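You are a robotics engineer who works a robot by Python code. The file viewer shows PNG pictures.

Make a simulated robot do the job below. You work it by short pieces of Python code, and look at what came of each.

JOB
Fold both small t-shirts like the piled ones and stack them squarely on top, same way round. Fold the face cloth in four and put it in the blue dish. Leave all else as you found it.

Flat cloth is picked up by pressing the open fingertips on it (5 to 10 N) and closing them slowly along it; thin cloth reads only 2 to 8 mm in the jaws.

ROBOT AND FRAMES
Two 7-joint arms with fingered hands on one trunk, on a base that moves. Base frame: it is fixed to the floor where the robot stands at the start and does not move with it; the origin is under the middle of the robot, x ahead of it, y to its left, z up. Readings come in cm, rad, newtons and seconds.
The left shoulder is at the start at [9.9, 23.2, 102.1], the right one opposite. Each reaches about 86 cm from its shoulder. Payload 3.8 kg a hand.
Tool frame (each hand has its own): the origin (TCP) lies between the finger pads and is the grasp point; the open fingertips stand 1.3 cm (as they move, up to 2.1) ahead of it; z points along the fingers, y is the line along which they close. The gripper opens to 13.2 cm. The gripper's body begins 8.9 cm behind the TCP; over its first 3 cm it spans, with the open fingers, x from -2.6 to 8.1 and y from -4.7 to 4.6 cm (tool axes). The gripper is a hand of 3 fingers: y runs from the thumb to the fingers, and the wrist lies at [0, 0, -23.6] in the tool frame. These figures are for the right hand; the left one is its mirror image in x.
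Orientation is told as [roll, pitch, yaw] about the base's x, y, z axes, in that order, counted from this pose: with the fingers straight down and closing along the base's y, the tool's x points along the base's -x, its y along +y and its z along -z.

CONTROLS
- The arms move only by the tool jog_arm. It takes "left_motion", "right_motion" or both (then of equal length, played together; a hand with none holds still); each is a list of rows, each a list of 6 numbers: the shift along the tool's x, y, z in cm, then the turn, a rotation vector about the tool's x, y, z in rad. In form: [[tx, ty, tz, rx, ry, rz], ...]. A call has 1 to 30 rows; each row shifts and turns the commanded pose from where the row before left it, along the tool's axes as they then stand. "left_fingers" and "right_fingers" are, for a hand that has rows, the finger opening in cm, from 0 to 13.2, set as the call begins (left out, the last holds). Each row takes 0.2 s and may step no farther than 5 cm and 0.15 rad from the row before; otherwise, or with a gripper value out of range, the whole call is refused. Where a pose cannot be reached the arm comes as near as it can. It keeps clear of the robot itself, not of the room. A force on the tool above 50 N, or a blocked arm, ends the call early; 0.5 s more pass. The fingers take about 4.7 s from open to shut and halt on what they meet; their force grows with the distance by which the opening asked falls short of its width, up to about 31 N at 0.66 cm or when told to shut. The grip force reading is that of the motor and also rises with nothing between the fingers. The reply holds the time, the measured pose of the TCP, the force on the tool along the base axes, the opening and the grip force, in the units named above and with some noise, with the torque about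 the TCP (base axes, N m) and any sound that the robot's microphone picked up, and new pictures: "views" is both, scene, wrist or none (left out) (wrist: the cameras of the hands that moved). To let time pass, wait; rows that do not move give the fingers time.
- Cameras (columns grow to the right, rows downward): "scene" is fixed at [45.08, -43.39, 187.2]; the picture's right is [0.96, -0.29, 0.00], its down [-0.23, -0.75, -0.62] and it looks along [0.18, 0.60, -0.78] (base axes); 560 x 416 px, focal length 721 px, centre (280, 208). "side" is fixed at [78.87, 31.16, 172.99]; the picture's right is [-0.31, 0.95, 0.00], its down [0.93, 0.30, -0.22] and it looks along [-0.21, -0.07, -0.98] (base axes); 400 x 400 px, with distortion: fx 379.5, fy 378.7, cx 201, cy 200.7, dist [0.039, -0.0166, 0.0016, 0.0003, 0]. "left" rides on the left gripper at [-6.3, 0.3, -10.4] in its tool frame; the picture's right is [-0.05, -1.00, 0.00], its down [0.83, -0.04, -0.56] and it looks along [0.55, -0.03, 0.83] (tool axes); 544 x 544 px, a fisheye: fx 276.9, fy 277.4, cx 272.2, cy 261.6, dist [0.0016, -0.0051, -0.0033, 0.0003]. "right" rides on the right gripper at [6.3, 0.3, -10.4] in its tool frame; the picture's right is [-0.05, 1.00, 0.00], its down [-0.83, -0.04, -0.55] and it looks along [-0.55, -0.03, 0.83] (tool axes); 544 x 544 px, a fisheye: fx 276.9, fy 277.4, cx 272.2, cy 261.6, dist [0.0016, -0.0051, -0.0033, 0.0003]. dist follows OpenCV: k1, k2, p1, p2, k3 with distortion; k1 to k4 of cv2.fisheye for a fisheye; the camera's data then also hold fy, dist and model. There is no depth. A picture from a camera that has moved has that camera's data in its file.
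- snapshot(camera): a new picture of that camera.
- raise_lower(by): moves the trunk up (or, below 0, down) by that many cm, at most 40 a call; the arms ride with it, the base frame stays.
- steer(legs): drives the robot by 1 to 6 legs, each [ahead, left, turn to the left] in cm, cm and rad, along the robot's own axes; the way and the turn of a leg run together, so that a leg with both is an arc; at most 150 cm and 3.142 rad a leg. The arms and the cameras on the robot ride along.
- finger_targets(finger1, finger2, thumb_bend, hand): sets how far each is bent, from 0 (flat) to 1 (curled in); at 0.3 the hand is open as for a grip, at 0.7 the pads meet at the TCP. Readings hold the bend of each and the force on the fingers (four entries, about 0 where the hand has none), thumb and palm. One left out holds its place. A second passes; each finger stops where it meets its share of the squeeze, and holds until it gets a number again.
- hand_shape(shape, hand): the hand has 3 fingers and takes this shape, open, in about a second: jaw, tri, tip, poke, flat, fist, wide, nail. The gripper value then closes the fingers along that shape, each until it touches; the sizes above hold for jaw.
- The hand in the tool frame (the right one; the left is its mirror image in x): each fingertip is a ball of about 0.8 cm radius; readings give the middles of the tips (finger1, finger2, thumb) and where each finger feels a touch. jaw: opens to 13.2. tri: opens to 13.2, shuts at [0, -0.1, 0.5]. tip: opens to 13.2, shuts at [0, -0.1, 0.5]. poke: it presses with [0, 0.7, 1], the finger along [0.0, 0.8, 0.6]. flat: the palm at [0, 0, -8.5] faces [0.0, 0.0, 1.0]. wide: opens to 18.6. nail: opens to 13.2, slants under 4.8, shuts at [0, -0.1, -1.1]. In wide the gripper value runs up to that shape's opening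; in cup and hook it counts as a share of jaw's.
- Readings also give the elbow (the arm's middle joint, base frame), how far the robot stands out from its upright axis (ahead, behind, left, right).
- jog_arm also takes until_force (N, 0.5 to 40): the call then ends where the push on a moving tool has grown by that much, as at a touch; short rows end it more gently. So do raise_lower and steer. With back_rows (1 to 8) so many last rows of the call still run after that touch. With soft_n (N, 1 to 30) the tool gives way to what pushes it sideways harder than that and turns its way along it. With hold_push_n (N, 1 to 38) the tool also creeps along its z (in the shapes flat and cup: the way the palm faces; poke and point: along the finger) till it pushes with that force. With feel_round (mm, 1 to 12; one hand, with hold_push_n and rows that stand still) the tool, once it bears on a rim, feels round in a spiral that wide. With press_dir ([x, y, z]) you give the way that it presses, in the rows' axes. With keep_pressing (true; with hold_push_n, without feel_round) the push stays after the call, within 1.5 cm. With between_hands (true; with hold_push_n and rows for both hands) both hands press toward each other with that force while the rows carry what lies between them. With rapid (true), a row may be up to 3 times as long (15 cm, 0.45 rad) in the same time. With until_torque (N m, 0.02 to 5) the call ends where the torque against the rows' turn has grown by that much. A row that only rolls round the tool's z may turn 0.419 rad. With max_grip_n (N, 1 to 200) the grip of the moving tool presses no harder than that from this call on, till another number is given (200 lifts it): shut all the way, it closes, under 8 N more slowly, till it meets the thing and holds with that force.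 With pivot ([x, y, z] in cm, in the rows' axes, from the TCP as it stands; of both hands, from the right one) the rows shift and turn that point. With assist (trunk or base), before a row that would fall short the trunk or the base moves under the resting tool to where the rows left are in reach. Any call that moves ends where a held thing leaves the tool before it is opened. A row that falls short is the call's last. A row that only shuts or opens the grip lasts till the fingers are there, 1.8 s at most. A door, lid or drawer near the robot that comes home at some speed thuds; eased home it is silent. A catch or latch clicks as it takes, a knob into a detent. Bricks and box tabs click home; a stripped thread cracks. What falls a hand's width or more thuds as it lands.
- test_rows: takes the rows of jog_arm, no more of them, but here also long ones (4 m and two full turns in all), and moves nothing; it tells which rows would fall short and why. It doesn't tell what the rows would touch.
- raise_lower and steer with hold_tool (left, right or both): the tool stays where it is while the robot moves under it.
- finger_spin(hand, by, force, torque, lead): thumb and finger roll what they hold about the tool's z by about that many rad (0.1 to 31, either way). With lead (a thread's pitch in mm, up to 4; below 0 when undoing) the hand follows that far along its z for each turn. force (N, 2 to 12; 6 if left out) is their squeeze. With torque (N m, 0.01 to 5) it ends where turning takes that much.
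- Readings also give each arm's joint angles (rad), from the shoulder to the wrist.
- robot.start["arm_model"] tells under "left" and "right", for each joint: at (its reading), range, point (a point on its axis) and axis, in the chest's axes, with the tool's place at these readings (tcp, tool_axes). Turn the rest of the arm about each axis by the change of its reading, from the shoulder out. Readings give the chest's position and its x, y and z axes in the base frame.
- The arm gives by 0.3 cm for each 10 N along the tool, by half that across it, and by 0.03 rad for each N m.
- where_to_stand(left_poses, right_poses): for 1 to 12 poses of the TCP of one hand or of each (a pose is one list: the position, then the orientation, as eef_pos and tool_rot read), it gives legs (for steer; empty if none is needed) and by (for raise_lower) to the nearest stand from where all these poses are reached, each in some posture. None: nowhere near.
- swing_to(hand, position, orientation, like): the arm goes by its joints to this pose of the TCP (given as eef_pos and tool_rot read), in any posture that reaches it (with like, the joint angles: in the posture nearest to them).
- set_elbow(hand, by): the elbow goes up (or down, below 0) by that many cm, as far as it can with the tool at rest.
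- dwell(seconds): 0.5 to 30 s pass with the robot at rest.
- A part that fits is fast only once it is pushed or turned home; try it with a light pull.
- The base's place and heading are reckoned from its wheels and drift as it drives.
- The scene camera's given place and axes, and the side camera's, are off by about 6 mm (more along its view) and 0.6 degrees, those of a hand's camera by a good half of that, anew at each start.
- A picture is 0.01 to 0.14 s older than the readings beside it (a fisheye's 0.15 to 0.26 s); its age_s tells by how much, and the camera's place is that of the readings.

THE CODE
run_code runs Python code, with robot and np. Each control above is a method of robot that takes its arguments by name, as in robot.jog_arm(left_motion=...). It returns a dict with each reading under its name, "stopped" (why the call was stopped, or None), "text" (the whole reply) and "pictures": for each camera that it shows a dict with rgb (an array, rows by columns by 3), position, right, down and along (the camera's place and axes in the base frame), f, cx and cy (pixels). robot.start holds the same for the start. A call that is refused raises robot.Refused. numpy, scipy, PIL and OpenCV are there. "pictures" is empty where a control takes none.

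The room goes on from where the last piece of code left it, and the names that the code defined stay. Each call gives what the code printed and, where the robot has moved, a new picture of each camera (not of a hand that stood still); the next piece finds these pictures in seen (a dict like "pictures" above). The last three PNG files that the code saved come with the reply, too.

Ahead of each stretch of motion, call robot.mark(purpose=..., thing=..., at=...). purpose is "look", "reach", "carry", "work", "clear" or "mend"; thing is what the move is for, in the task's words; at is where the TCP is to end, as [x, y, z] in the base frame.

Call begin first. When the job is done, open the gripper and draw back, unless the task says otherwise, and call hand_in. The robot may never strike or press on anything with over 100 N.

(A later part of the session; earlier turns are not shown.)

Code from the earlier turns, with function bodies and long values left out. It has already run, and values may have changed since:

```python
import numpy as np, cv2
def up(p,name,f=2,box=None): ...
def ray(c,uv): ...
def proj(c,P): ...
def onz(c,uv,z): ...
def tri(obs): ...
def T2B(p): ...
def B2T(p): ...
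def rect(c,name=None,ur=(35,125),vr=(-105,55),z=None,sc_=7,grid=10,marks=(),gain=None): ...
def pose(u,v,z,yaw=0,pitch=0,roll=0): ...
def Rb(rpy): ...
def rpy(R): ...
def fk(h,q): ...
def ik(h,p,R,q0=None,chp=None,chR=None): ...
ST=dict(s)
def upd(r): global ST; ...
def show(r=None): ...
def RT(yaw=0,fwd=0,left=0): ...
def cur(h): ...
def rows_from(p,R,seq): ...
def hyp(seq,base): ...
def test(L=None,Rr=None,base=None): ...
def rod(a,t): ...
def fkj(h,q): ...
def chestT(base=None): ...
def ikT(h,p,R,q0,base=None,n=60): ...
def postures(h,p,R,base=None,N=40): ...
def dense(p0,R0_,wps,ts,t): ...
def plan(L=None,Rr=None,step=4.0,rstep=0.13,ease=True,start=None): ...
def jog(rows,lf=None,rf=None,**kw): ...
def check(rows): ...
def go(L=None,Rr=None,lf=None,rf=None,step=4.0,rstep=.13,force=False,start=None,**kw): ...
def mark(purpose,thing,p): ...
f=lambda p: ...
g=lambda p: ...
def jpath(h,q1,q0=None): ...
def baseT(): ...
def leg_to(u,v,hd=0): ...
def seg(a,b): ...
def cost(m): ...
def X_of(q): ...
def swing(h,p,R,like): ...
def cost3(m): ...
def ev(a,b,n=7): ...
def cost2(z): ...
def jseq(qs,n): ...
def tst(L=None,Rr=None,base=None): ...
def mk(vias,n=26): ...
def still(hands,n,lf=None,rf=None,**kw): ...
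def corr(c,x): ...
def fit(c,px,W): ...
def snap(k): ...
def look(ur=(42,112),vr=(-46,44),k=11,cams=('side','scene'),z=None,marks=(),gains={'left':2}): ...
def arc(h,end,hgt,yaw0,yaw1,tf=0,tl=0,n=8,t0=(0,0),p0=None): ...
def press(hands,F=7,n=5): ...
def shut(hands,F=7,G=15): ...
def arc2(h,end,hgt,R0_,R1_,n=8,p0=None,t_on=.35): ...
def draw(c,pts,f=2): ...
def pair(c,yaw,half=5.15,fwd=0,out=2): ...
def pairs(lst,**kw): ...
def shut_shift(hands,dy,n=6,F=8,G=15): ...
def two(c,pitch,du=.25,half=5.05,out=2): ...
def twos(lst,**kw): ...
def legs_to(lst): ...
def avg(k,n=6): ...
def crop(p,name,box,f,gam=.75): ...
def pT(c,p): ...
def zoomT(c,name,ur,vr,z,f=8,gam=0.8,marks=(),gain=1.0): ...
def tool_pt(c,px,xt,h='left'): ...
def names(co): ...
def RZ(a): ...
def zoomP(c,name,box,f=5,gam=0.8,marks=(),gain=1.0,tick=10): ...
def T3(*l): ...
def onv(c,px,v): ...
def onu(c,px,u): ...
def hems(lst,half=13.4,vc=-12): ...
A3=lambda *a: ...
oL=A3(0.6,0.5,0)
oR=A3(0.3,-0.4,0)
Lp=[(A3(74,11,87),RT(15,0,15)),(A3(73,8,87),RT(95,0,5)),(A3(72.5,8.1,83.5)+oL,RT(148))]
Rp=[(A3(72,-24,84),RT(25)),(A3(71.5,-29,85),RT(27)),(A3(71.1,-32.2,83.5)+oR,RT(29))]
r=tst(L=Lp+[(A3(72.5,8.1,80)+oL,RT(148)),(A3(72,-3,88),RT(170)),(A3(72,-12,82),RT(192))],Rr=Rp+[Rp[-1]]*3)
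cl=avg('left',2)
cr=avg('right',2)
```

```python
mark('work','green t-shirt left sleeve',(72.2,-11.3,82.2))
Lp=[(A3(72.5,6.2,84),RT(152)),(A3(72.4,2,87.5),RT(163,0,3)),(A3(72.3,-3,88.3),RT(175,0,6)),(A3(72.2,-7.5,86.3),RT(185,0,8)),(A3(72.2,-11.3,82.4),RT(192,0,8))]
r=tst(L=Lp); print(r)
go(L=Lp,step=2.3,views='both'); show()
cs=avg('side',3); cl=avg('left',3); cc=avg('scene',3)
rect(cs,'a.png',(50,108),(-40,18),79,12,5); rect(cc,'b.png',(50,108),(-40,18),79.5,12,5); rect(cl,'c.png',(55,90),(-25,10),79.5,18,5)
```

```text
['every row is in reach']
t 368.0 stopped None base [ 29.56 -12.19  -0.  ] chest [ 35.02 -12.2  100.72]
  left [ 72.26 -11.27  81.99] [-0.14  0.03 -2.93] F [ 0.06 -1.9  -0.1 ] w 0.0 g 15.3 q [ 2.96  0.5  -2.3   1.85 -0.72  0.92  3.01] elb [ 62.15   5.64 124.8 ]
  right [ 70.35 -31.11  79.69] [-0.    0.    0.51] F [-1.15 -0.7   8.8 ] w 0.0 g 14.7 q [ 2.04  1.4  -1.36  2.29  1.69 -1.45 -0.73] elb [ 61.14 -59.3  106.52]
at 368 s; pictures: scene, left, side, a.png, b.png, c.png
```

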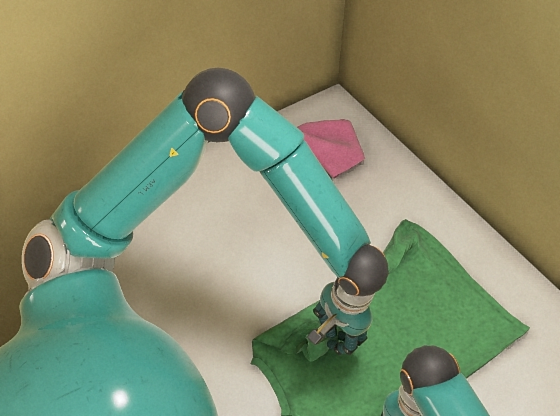

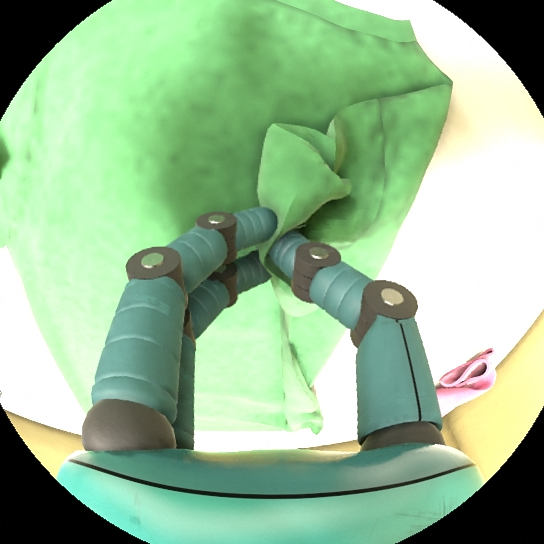

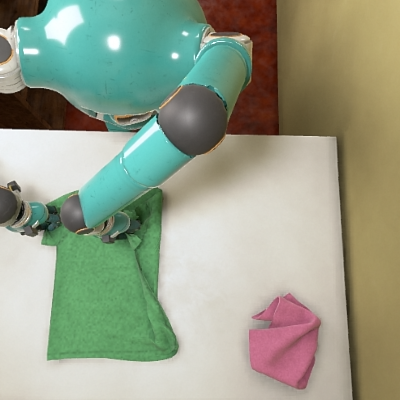

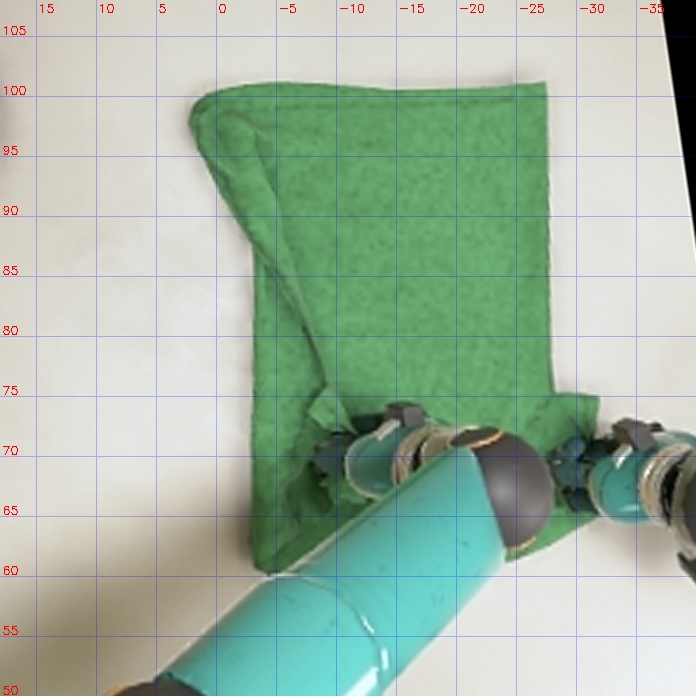

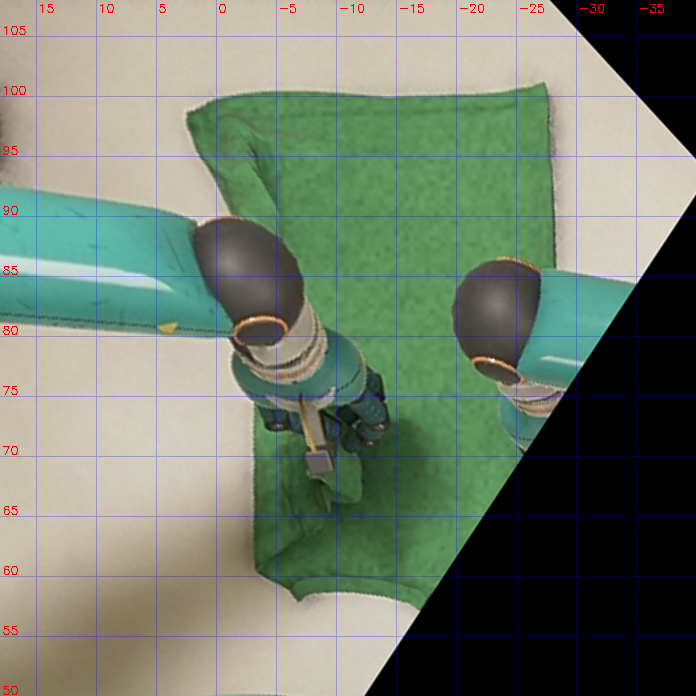

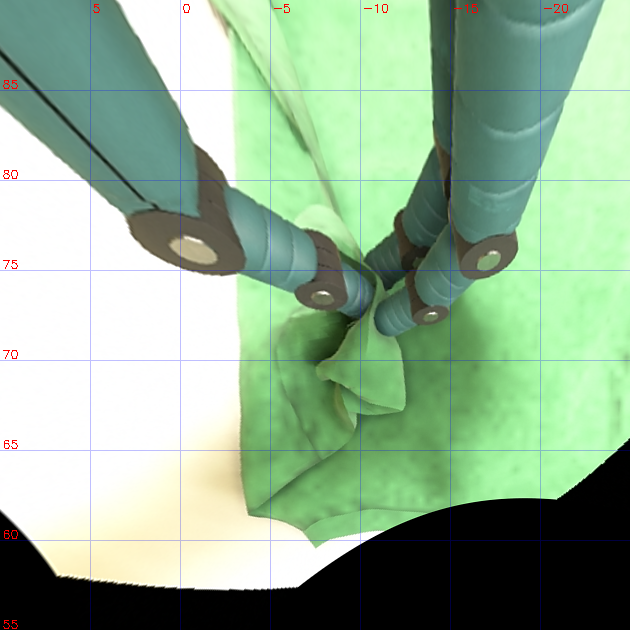

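```python
go(L=[(A3(72.2,-12.4,81.8),RT(190,0,0))],step=1.5)
mark('clear','green t-shirt left sleeve',(72,-18,82))
still(['left'],1,lf=2.6)
Lp=[(A3(72.2,-15.5,81.9),RT(188,0,-7)),(A3(72.3,-18.5,82.0),RT(186,0,-14)),(A3(73,-18.5,86.5),RT(185,0,-14)),(A3(85,-7,91),RT(180,0,-5)),(A3(96,0.5,88),RT(180,0,0))]
r=tst(L=Lp); print(r)
if all('every row' in x for x in r):
    go(L=Lp[:3],step=2.0)
    mark('reach','green t-shirt left hem corner',(97,0.5,80))
    go(L=Lp[3:],lf=3.5,views='both'); show()
cs=avg('side',3); cl=avg('left',3); cc=avg('scene',3)
rect(cs,'a.png',(50,108),(-40,18),79,12,5); zoomP(cc,'b.png',(240,200,480,416),f=4,gam=0.8); zoomP(cl,'c.png',(180,60,460,340),f=3,gam=1.5,tick=20)
```

```text
['every row is in reach']
t 374.8 stopped None base [ 29.56 -12.2   -0.  ] chest [ 35.02 -12.21 100.67]
  left [95.95  0.63 87.84] [-0.   -0.   -3.14] F [-0.08 -1.65 -0.3 ] w 3.54 g 0.1 q [ 2.52  0.72 -2.06  0.92 -0.88  1.43  2.12] elb [ 69.52  14.19 113.89]
  right [ 70.35 -31.11  79.69] [-0.    0.    0.51] F [-1.06 -0.41  9.6 ] w 0.0 g 14.8 q [ 2.04  1.4  -1.36  2.29  1.69 -1.45 -0.73] elb [ 61.14 -59.3  106.52]
at 375 s; pictures: scene, left, side, a.png, b.png, c.png
```

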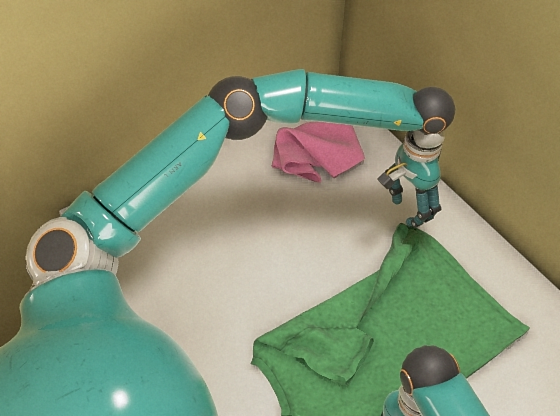

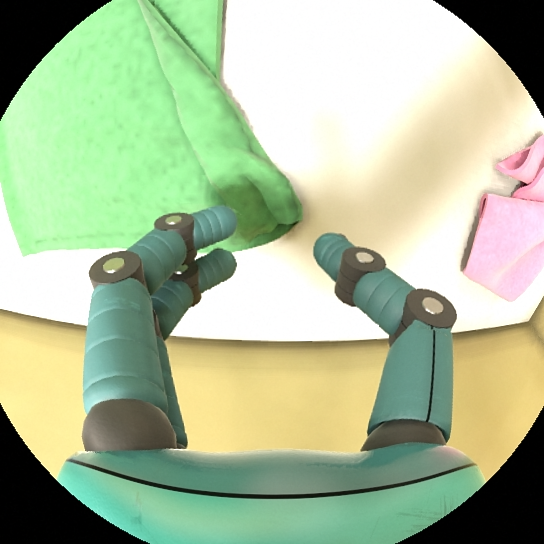

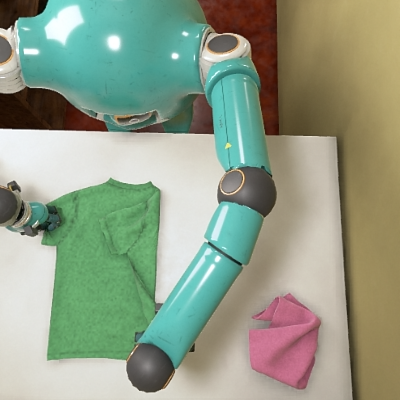

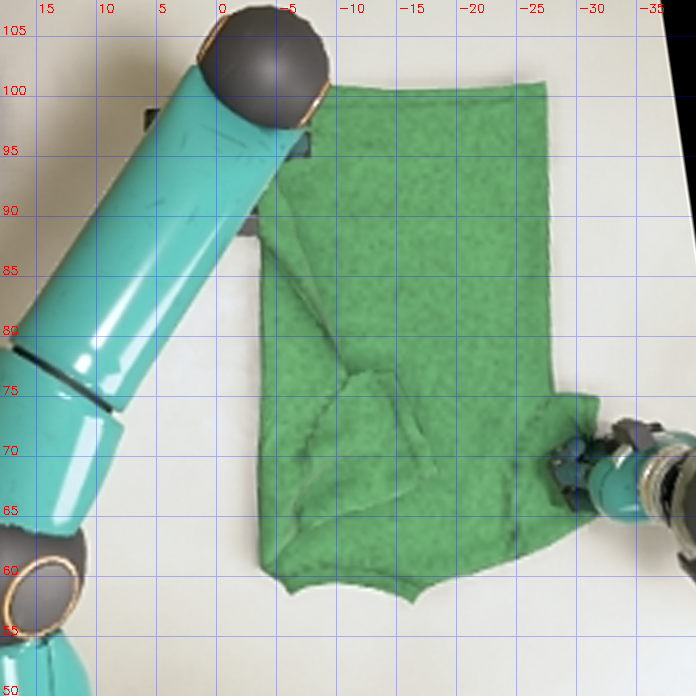

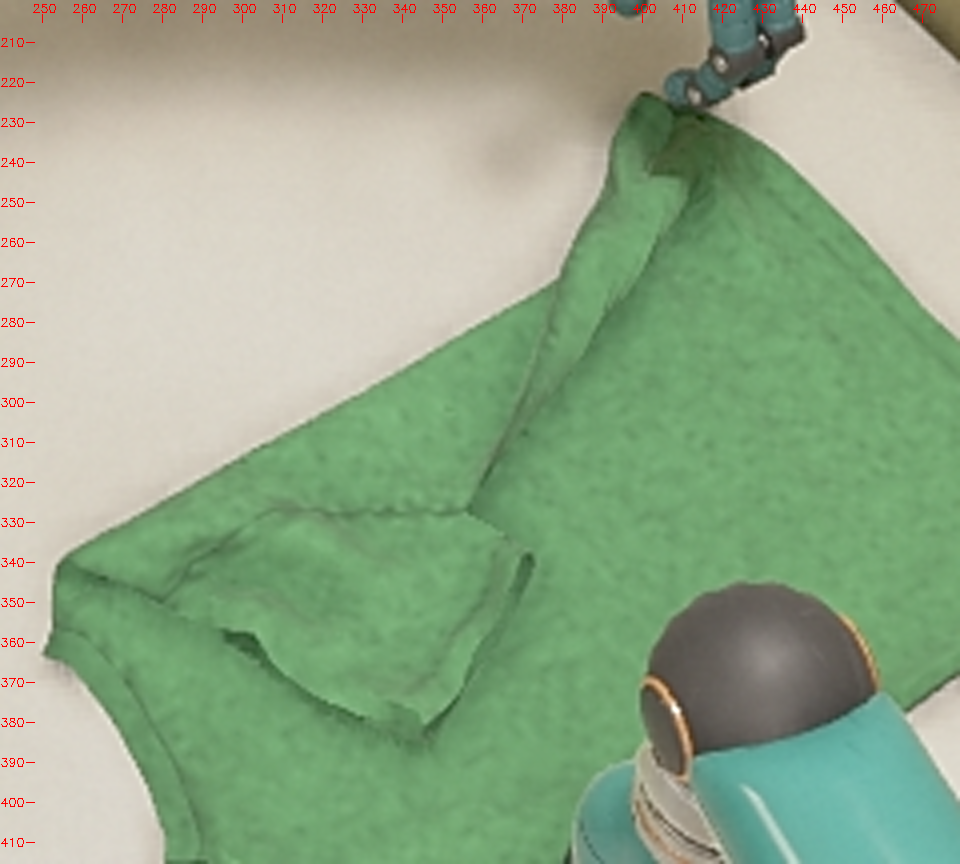

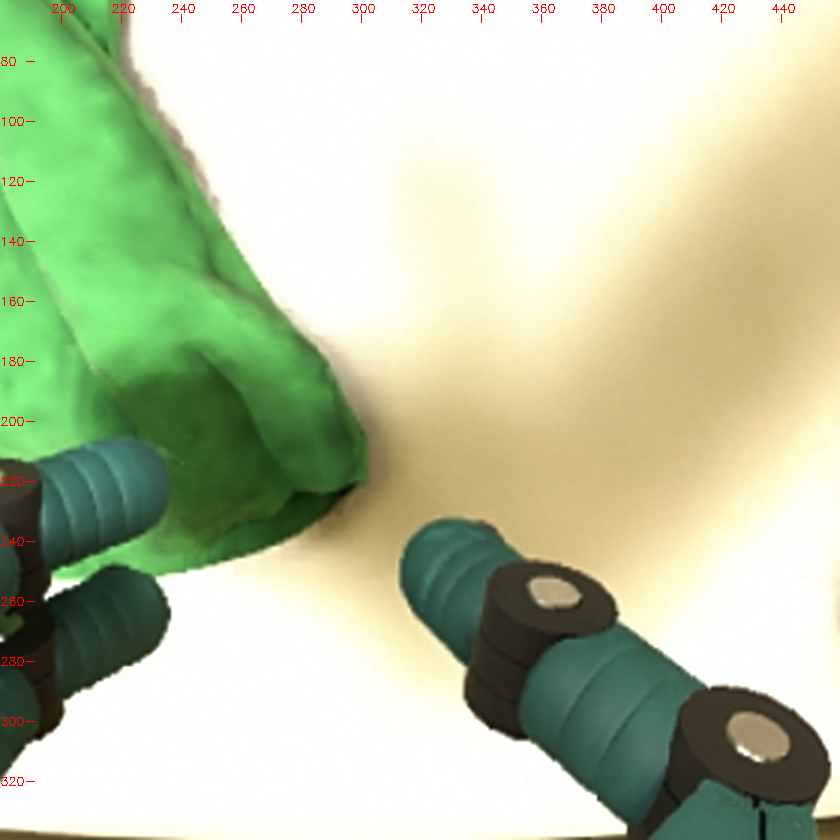

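```python
rect(cl,'a.png',(82,106),(-14,8),79.3,32,5,gain=0.8)
print(T3((cl,(302,218)),(cc,(400,222))))
```

```text
(array([98.5,  3.2, 77.9]), [[1.3, -2.8], [1.2, -0.4]])
at 375 s; pictures: a.png
```

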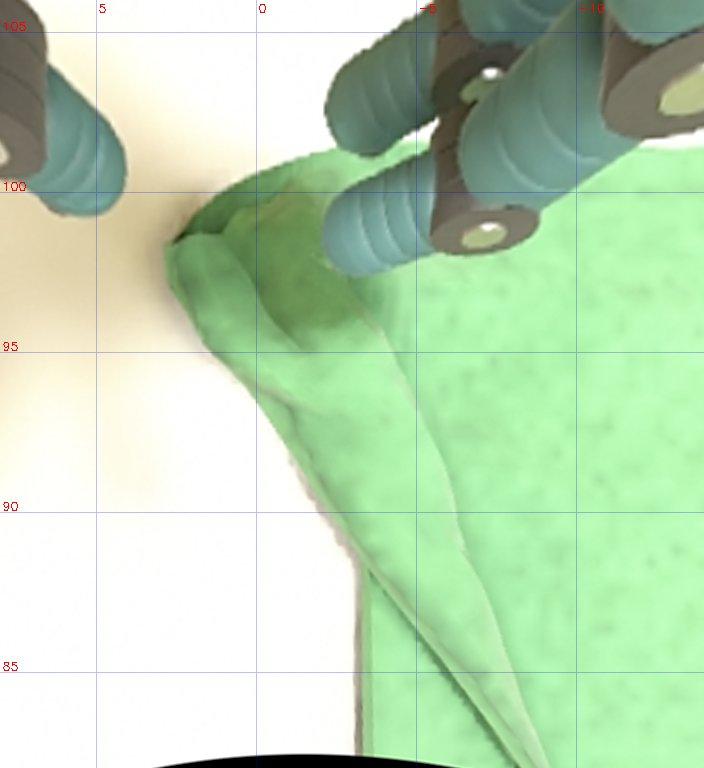

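```python
Lp=[(A3(96.7,0.8,83),RT(192)),(A3(96.7,0.8,80.2),RT(192))]
L2=[(A3(97.3,0,83),RT(190,2)),(A3(98.3,-3.2,85),RT(186,5)),(A3(99,-6,84),RT(182,7)),(A3(99.4,-7.8,81.8),RT(180,8))]
r=tst(L=Lp+L2); print(r)
go(L=Lp,lf=2.6,step=3)
press(['left'],6,3); shut(['left'],6,15)
mark('work','green t-shirt left side',(99.4,-7.8,81.8))
go(L=L2,step=2,views='both'); show()
cs=avg('side',3); cl=avg('left',3); cc=avg('scene',3)
rect(cc,'a.png',(50,108),(-35,10),79.3,14,5); rect(cl,'b.png',(80,106),(-20,4),79.3,28,5,gain=0.8)
```

```text
['every row is in reach']
left tips [[-1.2, 0.17, 0.51], [1.21, 0.31, 0.41], [0.01, 0.05, 0.16]] 0.0 14.9
t 381.3 stopped None base [ 29.56 -12.2   -0.  ] chest [ 35.02 -12.21 100.67]
  left [99.37 -7.8  81.55] [-0.01  0.14 -3.14] F [-0.13 -1.11 -0.1 ] w 0.0 g 15.3 q [ 2.41  0.49 -2.04  0.78 -0.96  1.25  2.23] elb [ 70.98   7.58 109.4 ]
  right [ 70.35 -31.11  79.69] [-0.    0.    0.51] F [-0.91 -0.25  9.1 ] w 0.0 g 14.9 q [ 2.04  1.4  -1.36  2.29  1.7  -1.45 -0.73] elb [ 61.14 -59.3  106.52]
at 381 s; pictures: scene, left, side, a.png, b.png
```

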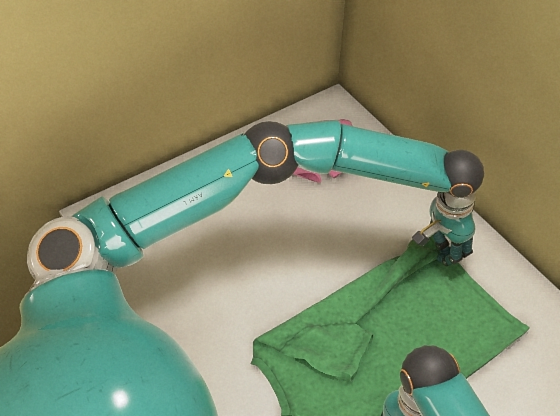

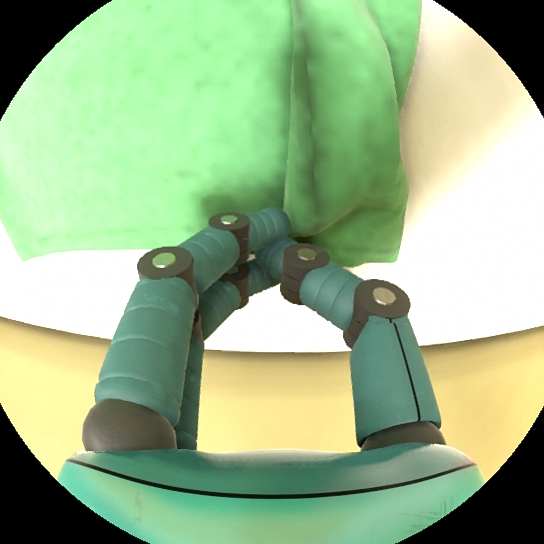

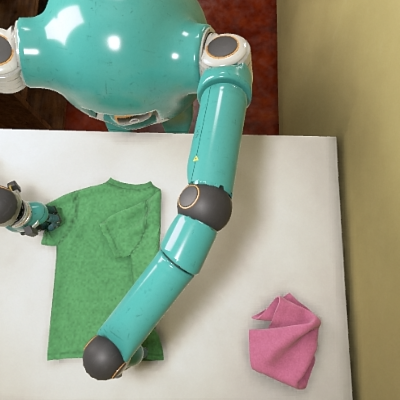

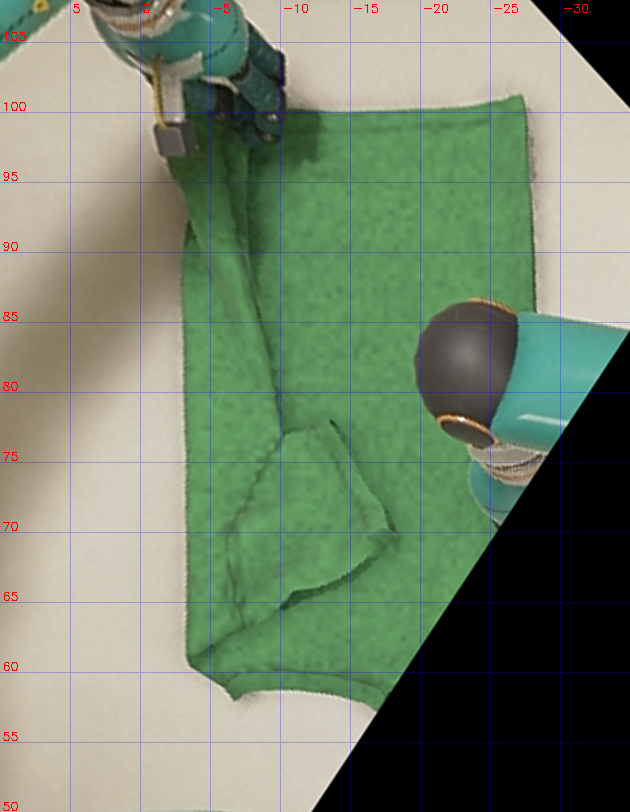

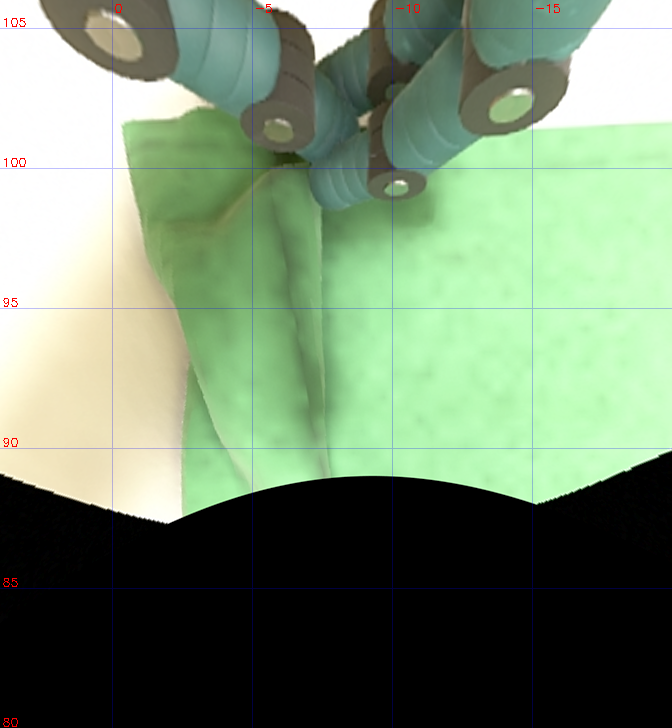

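```python
zoomP(cl,'a.png',(230,0,450,330),f=3,gam=1.6,tick=20)
zoomP(cc,'b.png',(345,215,490,335),f=7,gam=0.7)
zoomP(cs,'c.png',(100,240,180,375),f=7,gam=0.7)
```

```text
at 381 s; pictures: a.png, b.png, c.png
```

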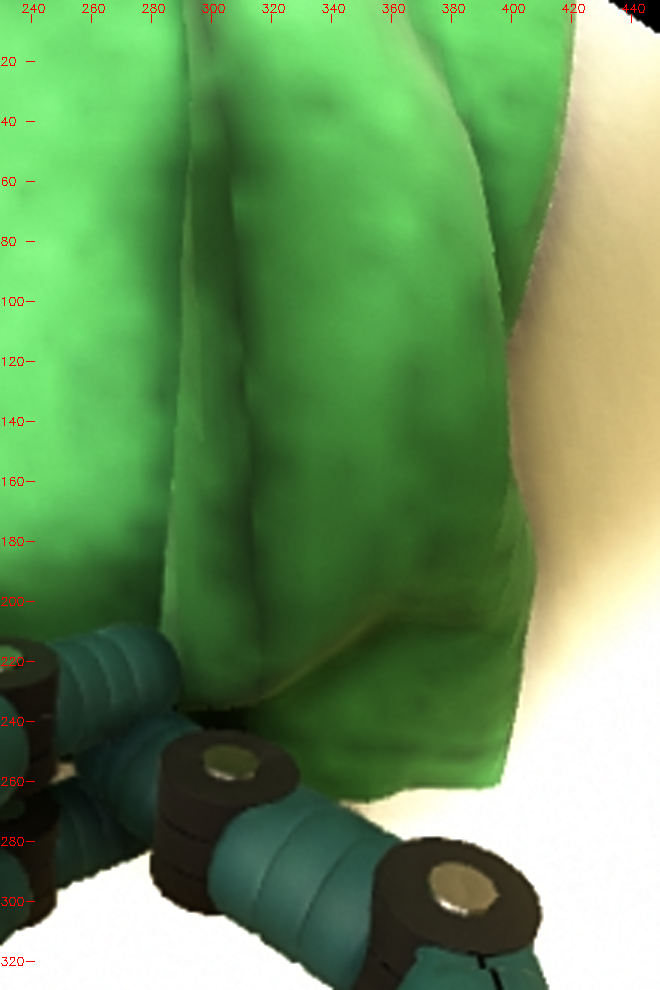

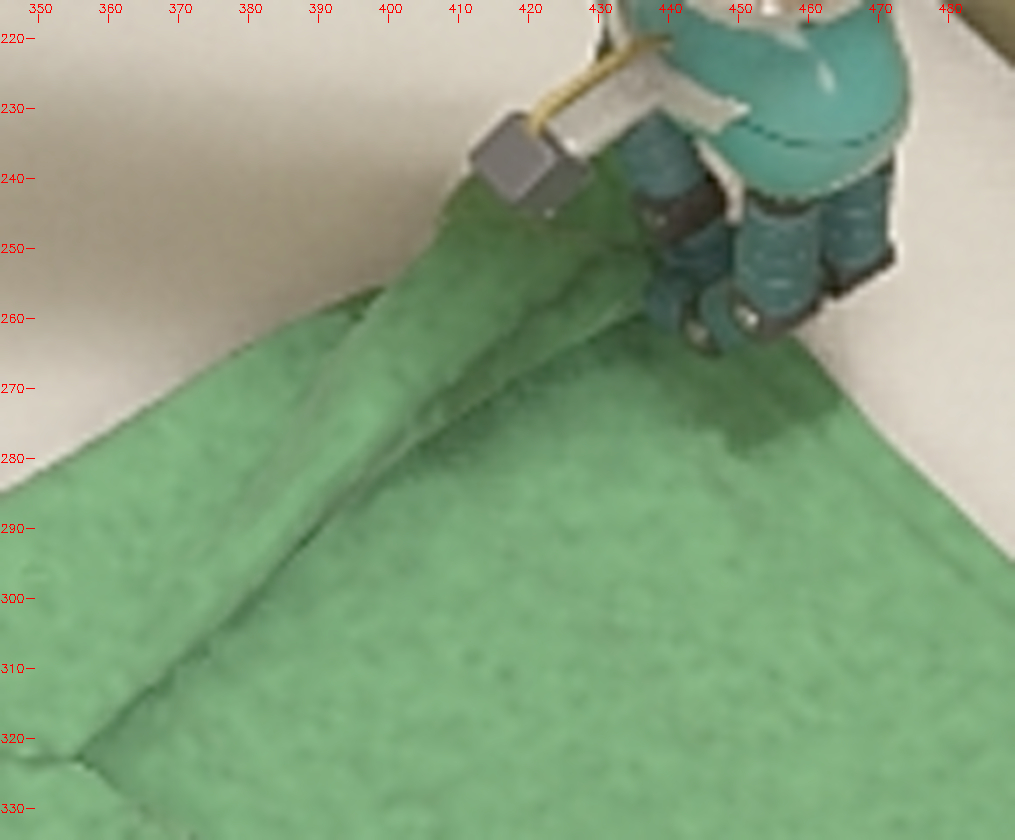

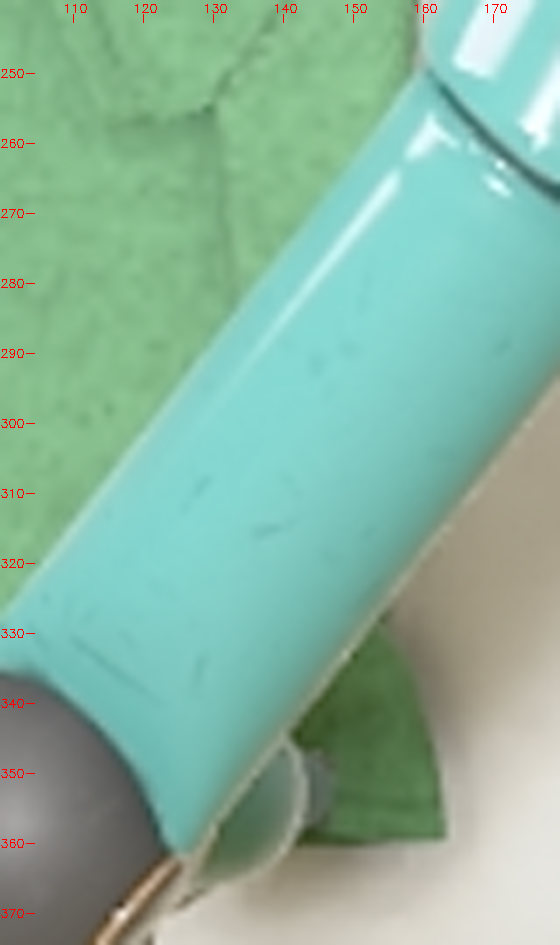

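```python
go(L=[(A3(99.6,-12.3,81.6),RT(180,9))],step=1.3,views='both'); show()
cs=avg('side',3); cl=avg('left',3); cc=avg('scene',3)
rect(cc,'a.png',(50,108),(-35,10),79.3,14,5); rect(cl,'b.png',(80,106),(-20,4),79.3,28,5,gain=0.8)
```

```text
t 382.4 stopped None base [ 29.56 -12.21  -0.  ] chest [ 35.02 -12.22 100.67]
  left [ 99.5  -12.29  81.51] [ 0.    0.15 -3.15] F [-0.12 -1.43 -0.2 ] w 0.0 g 15.2 q [ 2.39  0.36 -2.01  0.61 -0.95  1.29  2.21] elb [ 70.68   3.48 107.59]
  right [ 70.35 -31.12  79.69] [-0.    0.    0.51] F [-1.1  -0.19  8.9 ] w 0.0 g 15.0 q [ 2.04  1.4  -1.36  2.29  1.7  -1.45 -0.73] elb [ 61.14 -59.3  106.52]
at 382 s; pictures: scene, left, side, a.png, b.png
```

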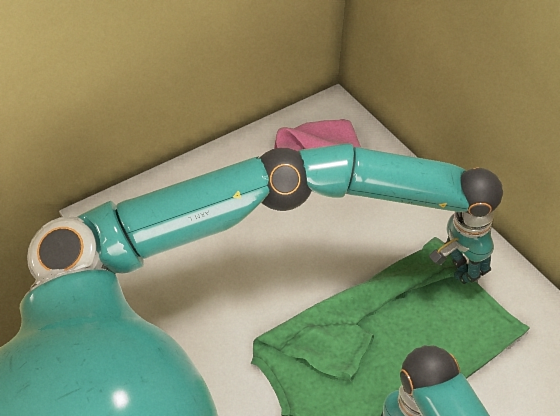

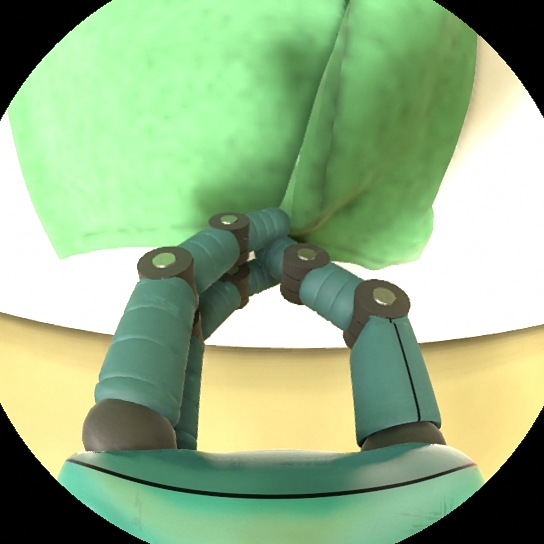

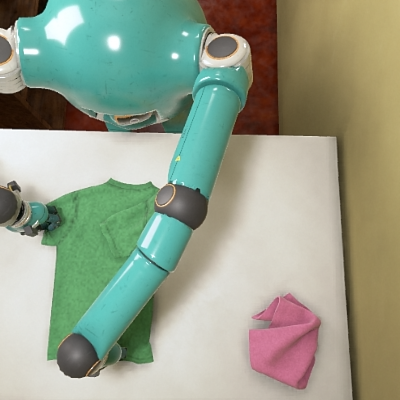

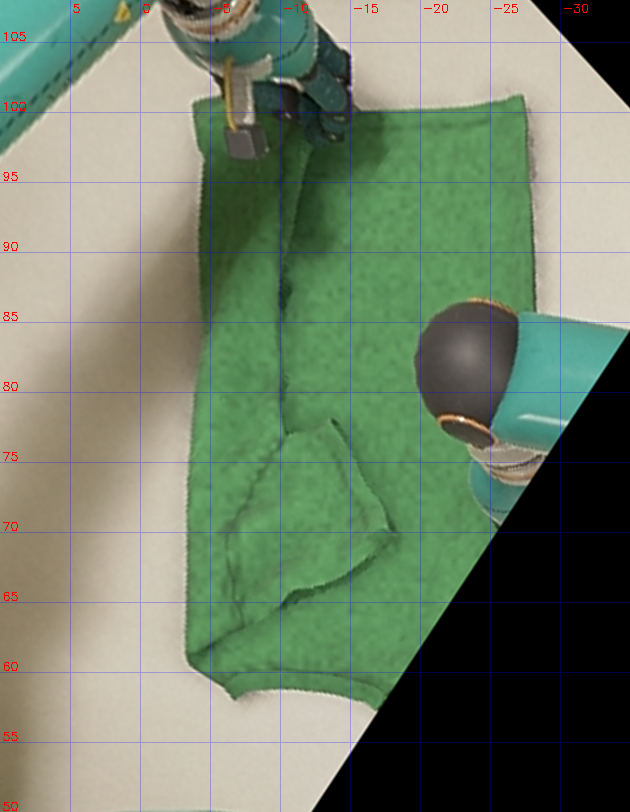

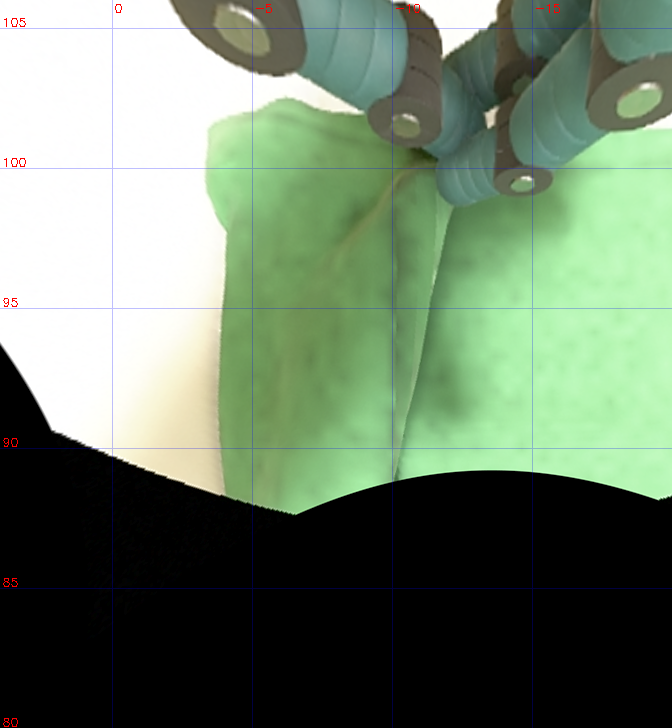

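```python
mark('clear','green t-shirt left side',(80,6,92))
still(['left'],1,lf=2.4)
go(L=[(A3(99.4,-13.2,85),RT(178,9)),(A3(92,-3,91),RT(150,4)),(A3(78,6,92),RT(110))],step=4)
mark('work','green t-shirt right sleeve',(70.6,-11.3,82.6))
Rp=[(A3(70.4,-30,84),RT(25)),(A3(70.5,-25.8,87.5),RT(14,0,-3)),(A3(70.5,-20.8,88.4),RT(0,0,-6)),(A3(70.6,-16,86.8),RT(-12,0,-8)),(A3(70.6,-11.6,82.8),RT(-22,0,-4))]
r=tst(Rr=Rp); print(r)
go(Rr=Rp,step=2.3,views='both'); show()
cs=avg('side',3); cr=avg('right',3); cc=avg('scene',3)
rect(cs,'a.png',(50,108),(-35,10),79.3,14,5); rect(cr,'b.png',(55,95),(-32,0),79.3,20,5)
```

```text
['every row is in reach']
t 388.9 stopped None base [ 29.61 -12.22  -0.  ] chest [ 35.07 -12.22 100.71]
  left [77.96  5.92 92.01] [-0.01 -0.    1.92] F [ 0.08 -1.48 -0.1 ] w 2.29 g 0.0 q [ 2.65  1.3  -1.8   1.9  -1.1   1.48  1.4 ] elb [ 60.75  30.17 117.2 ]
  right [ 70.71 -11.69  82.47] [-0.06 -0.03 -0.39] F [-0.26  0.18 -0.4 ] w 0.0 g 15.1 q [ 2.31  0.73 -1.45  1.93  1.79 -1.51  0.49] elb [ 70.94 -39.81 109.21]
at 389 s; pictures: scene, right, left, side, a.png, b.png
```

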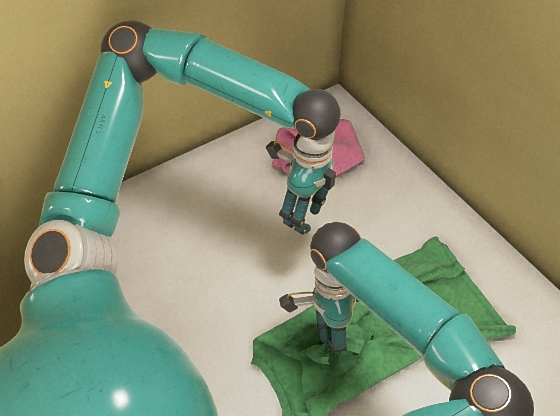

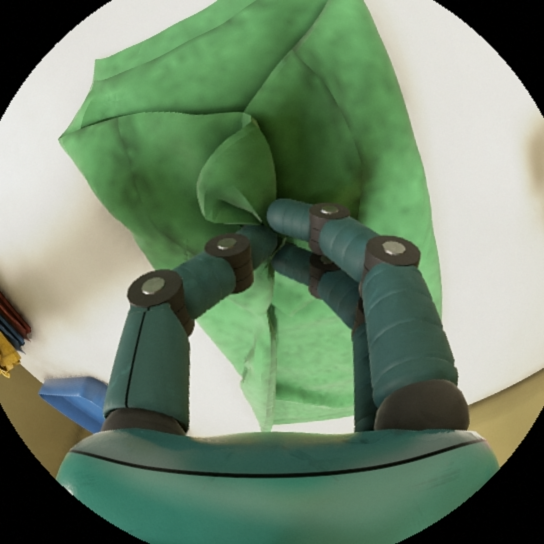

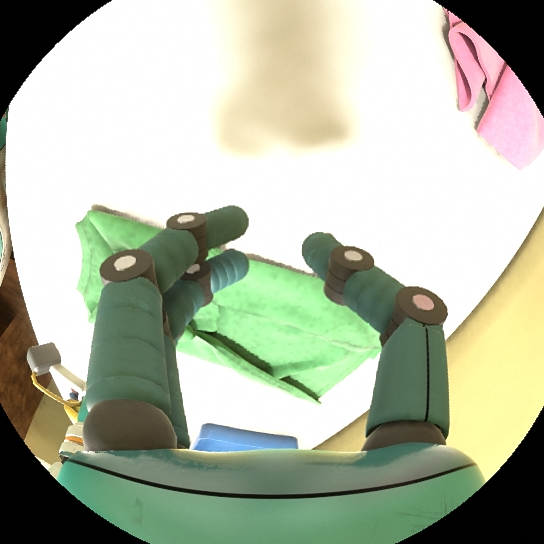

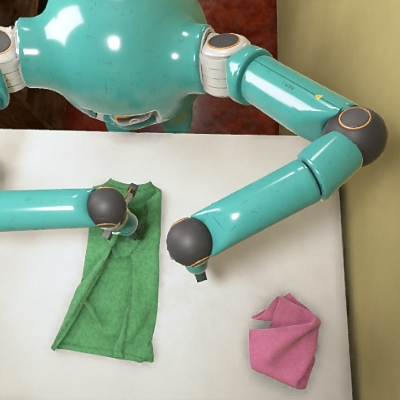

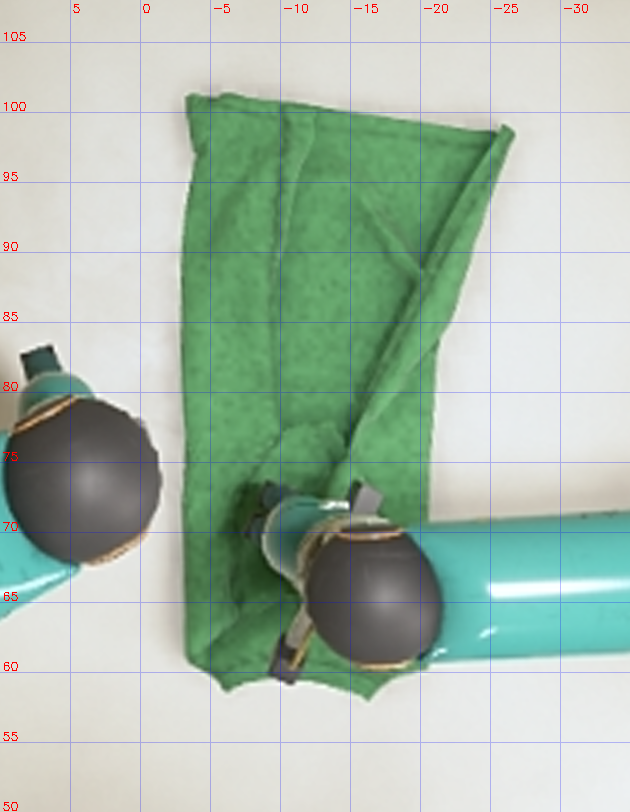

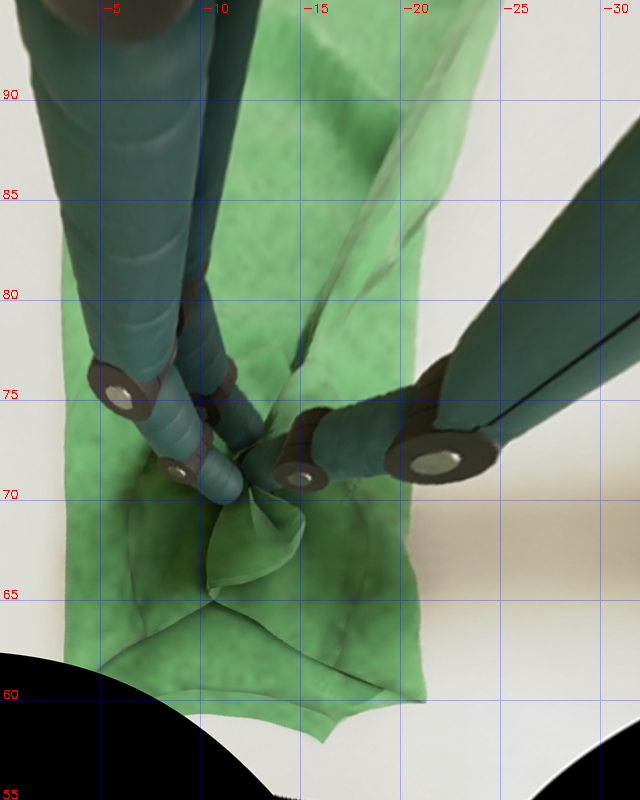

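```python
go(Rr=[(A3(70.9,-9.5,82.4),RT(-20,0,0))],step=1.3)
mark('clear','green t-shirt right sleeve',(71,-4,83))
still(['right'],1,rf=2.6)
Rp=[(A3(71,-6.5,82.5),RT(-15,0,7)),(A3(71.2,-3.8,82.6),RT(-10,0,14)),(A3(72,-4.2,87),RT(-10,0,14)),(A3(85,-16,91),RT(-12,0,5)),(A3(96,-23.5,87),RT(-18,0,0))]
r=tst(Rr=Rp); print(r)
if all('every row' in x for x in r):
    go(Rr=Rp[:3],step=2.0)
    mark('reach','green t-shirt right hem corner',(96,-24,80))
    go(Rr=Rp[3:],rf=3.2,views='both'); show()
cs=avg('side',3); cr=avg('right',3); cc=avg('scene',3)
rect(cs,'a.png',(50,108),(-35,10),79.3,14,5); rect(cr,'b.png',(80,106),(-34,-8),79.3,28,5)
```

```text
['every row is in reach']
t 395.3 stopped None base [ 29.62 -12.21  -0.  ] chest [ 35.08 -12.22 100.52]
  left [77.98  5.92 92.01] [-0.01 -0.    1.92] F [-0.08 -1.65 -0.2 ] w 2.29 g 0.1 q [ 2.66  1.3  -1.8   1.9  -1.1   1.48  1.4 ] elb [ 60.79  30.29 117.12]
  right [ 95.98 -23.59  87.12] [ 0.01  0.   -0.31] F [-0.42  0.34 -0.5 ] w 3.17 g 0.0 q [ 2.26  0.73 -1.41  0.92  1.75 -1.66 -0.57] elb [ 71.27 -40.11 107.5 ]
at 395 s; pictures: scene, right, side, a.png, b.png
```

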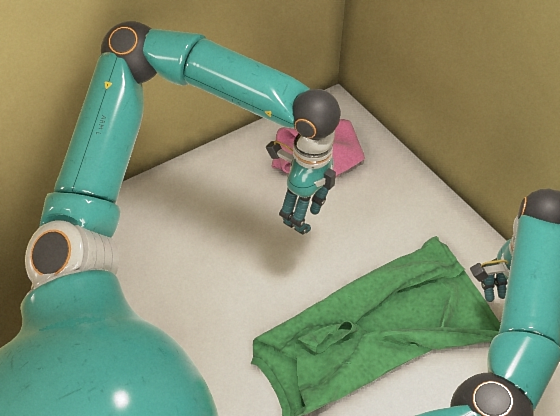

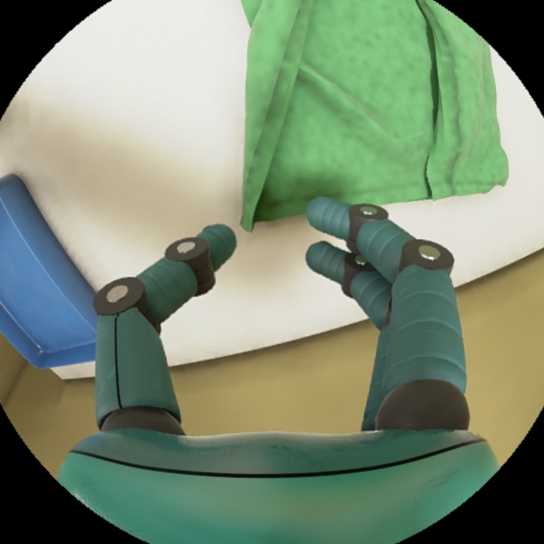

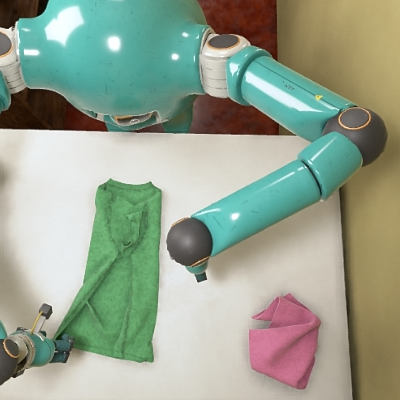

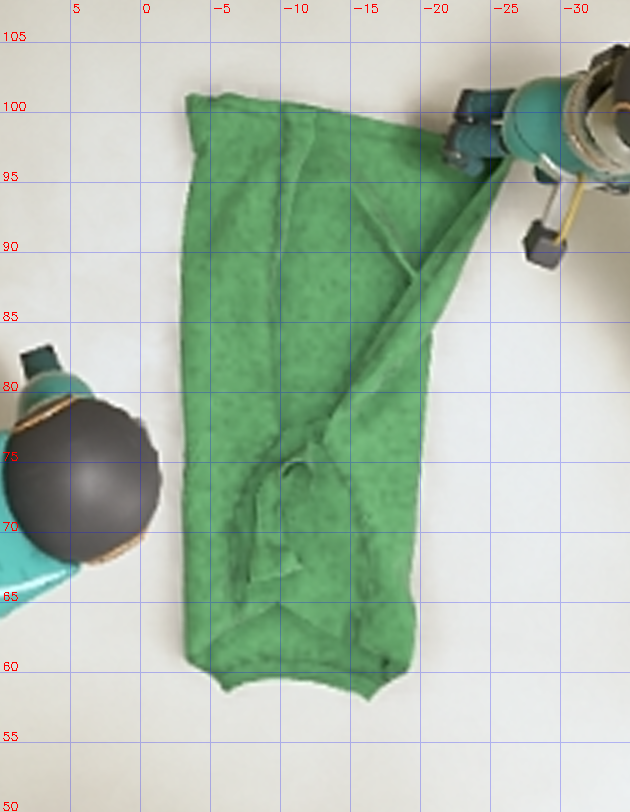

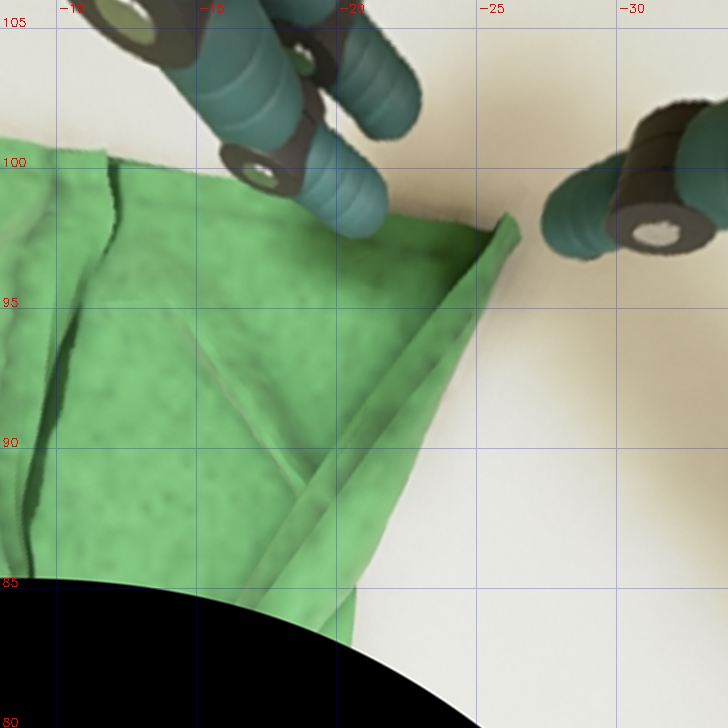

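```python
Rp=[(A3(95.5,-23.9,83),RT(-20)),(A3(95.5,-23.9,80.2),RT(-20))]
R2=[(A3(96.5,-24,83),RT(-16,2)),(A3(98,-21.5,85),RT(-10,5)),(A3(98.7,-18.5,84),RT(-4,7)),(A3(99,-16.3,81.8),RT(0,8))]
r=tst(Rr=Rp+R2); print(r)
go(Rr=Rp,step=3)
press(['right'],6,3); shut(['right'],6,13)
mark('work','green t-shirt right side',(99,-16.3,81.8))
go(Rr=R2,step=2,views='both'); show()
cs=avg('side',3); cr=avg('right',3); cc=avg('scene',3)
rect(cs,'a.png',(50,108),(-35,10),79.3,14,5); rect(cr,'b.png',(80,106),(-28,-2),79.3,28,5)
```

```text
['every row is in reach']
right tips [[1.25, 0.85, 0.49], [-1.15, 1.0, 0.52], [0.04, -0.66, 0.53]] 0.0 13.0
t 401.5 stopped None base [ 29.59 -12.23  -0.  ] chest [ 35.05 -12.24 100.63]
  left [77.98  5.91 92.01] [-0.01 -0.    1.92] F [ 0.55 -1.63 -0.2 ] w 2.29 g 0.0 q [ 2.65  1.3  -1.8   1.9  -1.1   1.48  1.4 ] elb [ 60.76  30.18 117.22]
  right [ 99.01 -16.45  81.42] [-0.   -0.14 -0.  ] F [-0.41  0.02  0.  ] w 0.0 g 12.7 q [ 2.19  0.54 -1.41  0.81  1.6  -1.48 -0.81] elb [ 72.01 -34.51 104.22]
at 401 s; pictures: scene, right, side, a.png, b.png
```

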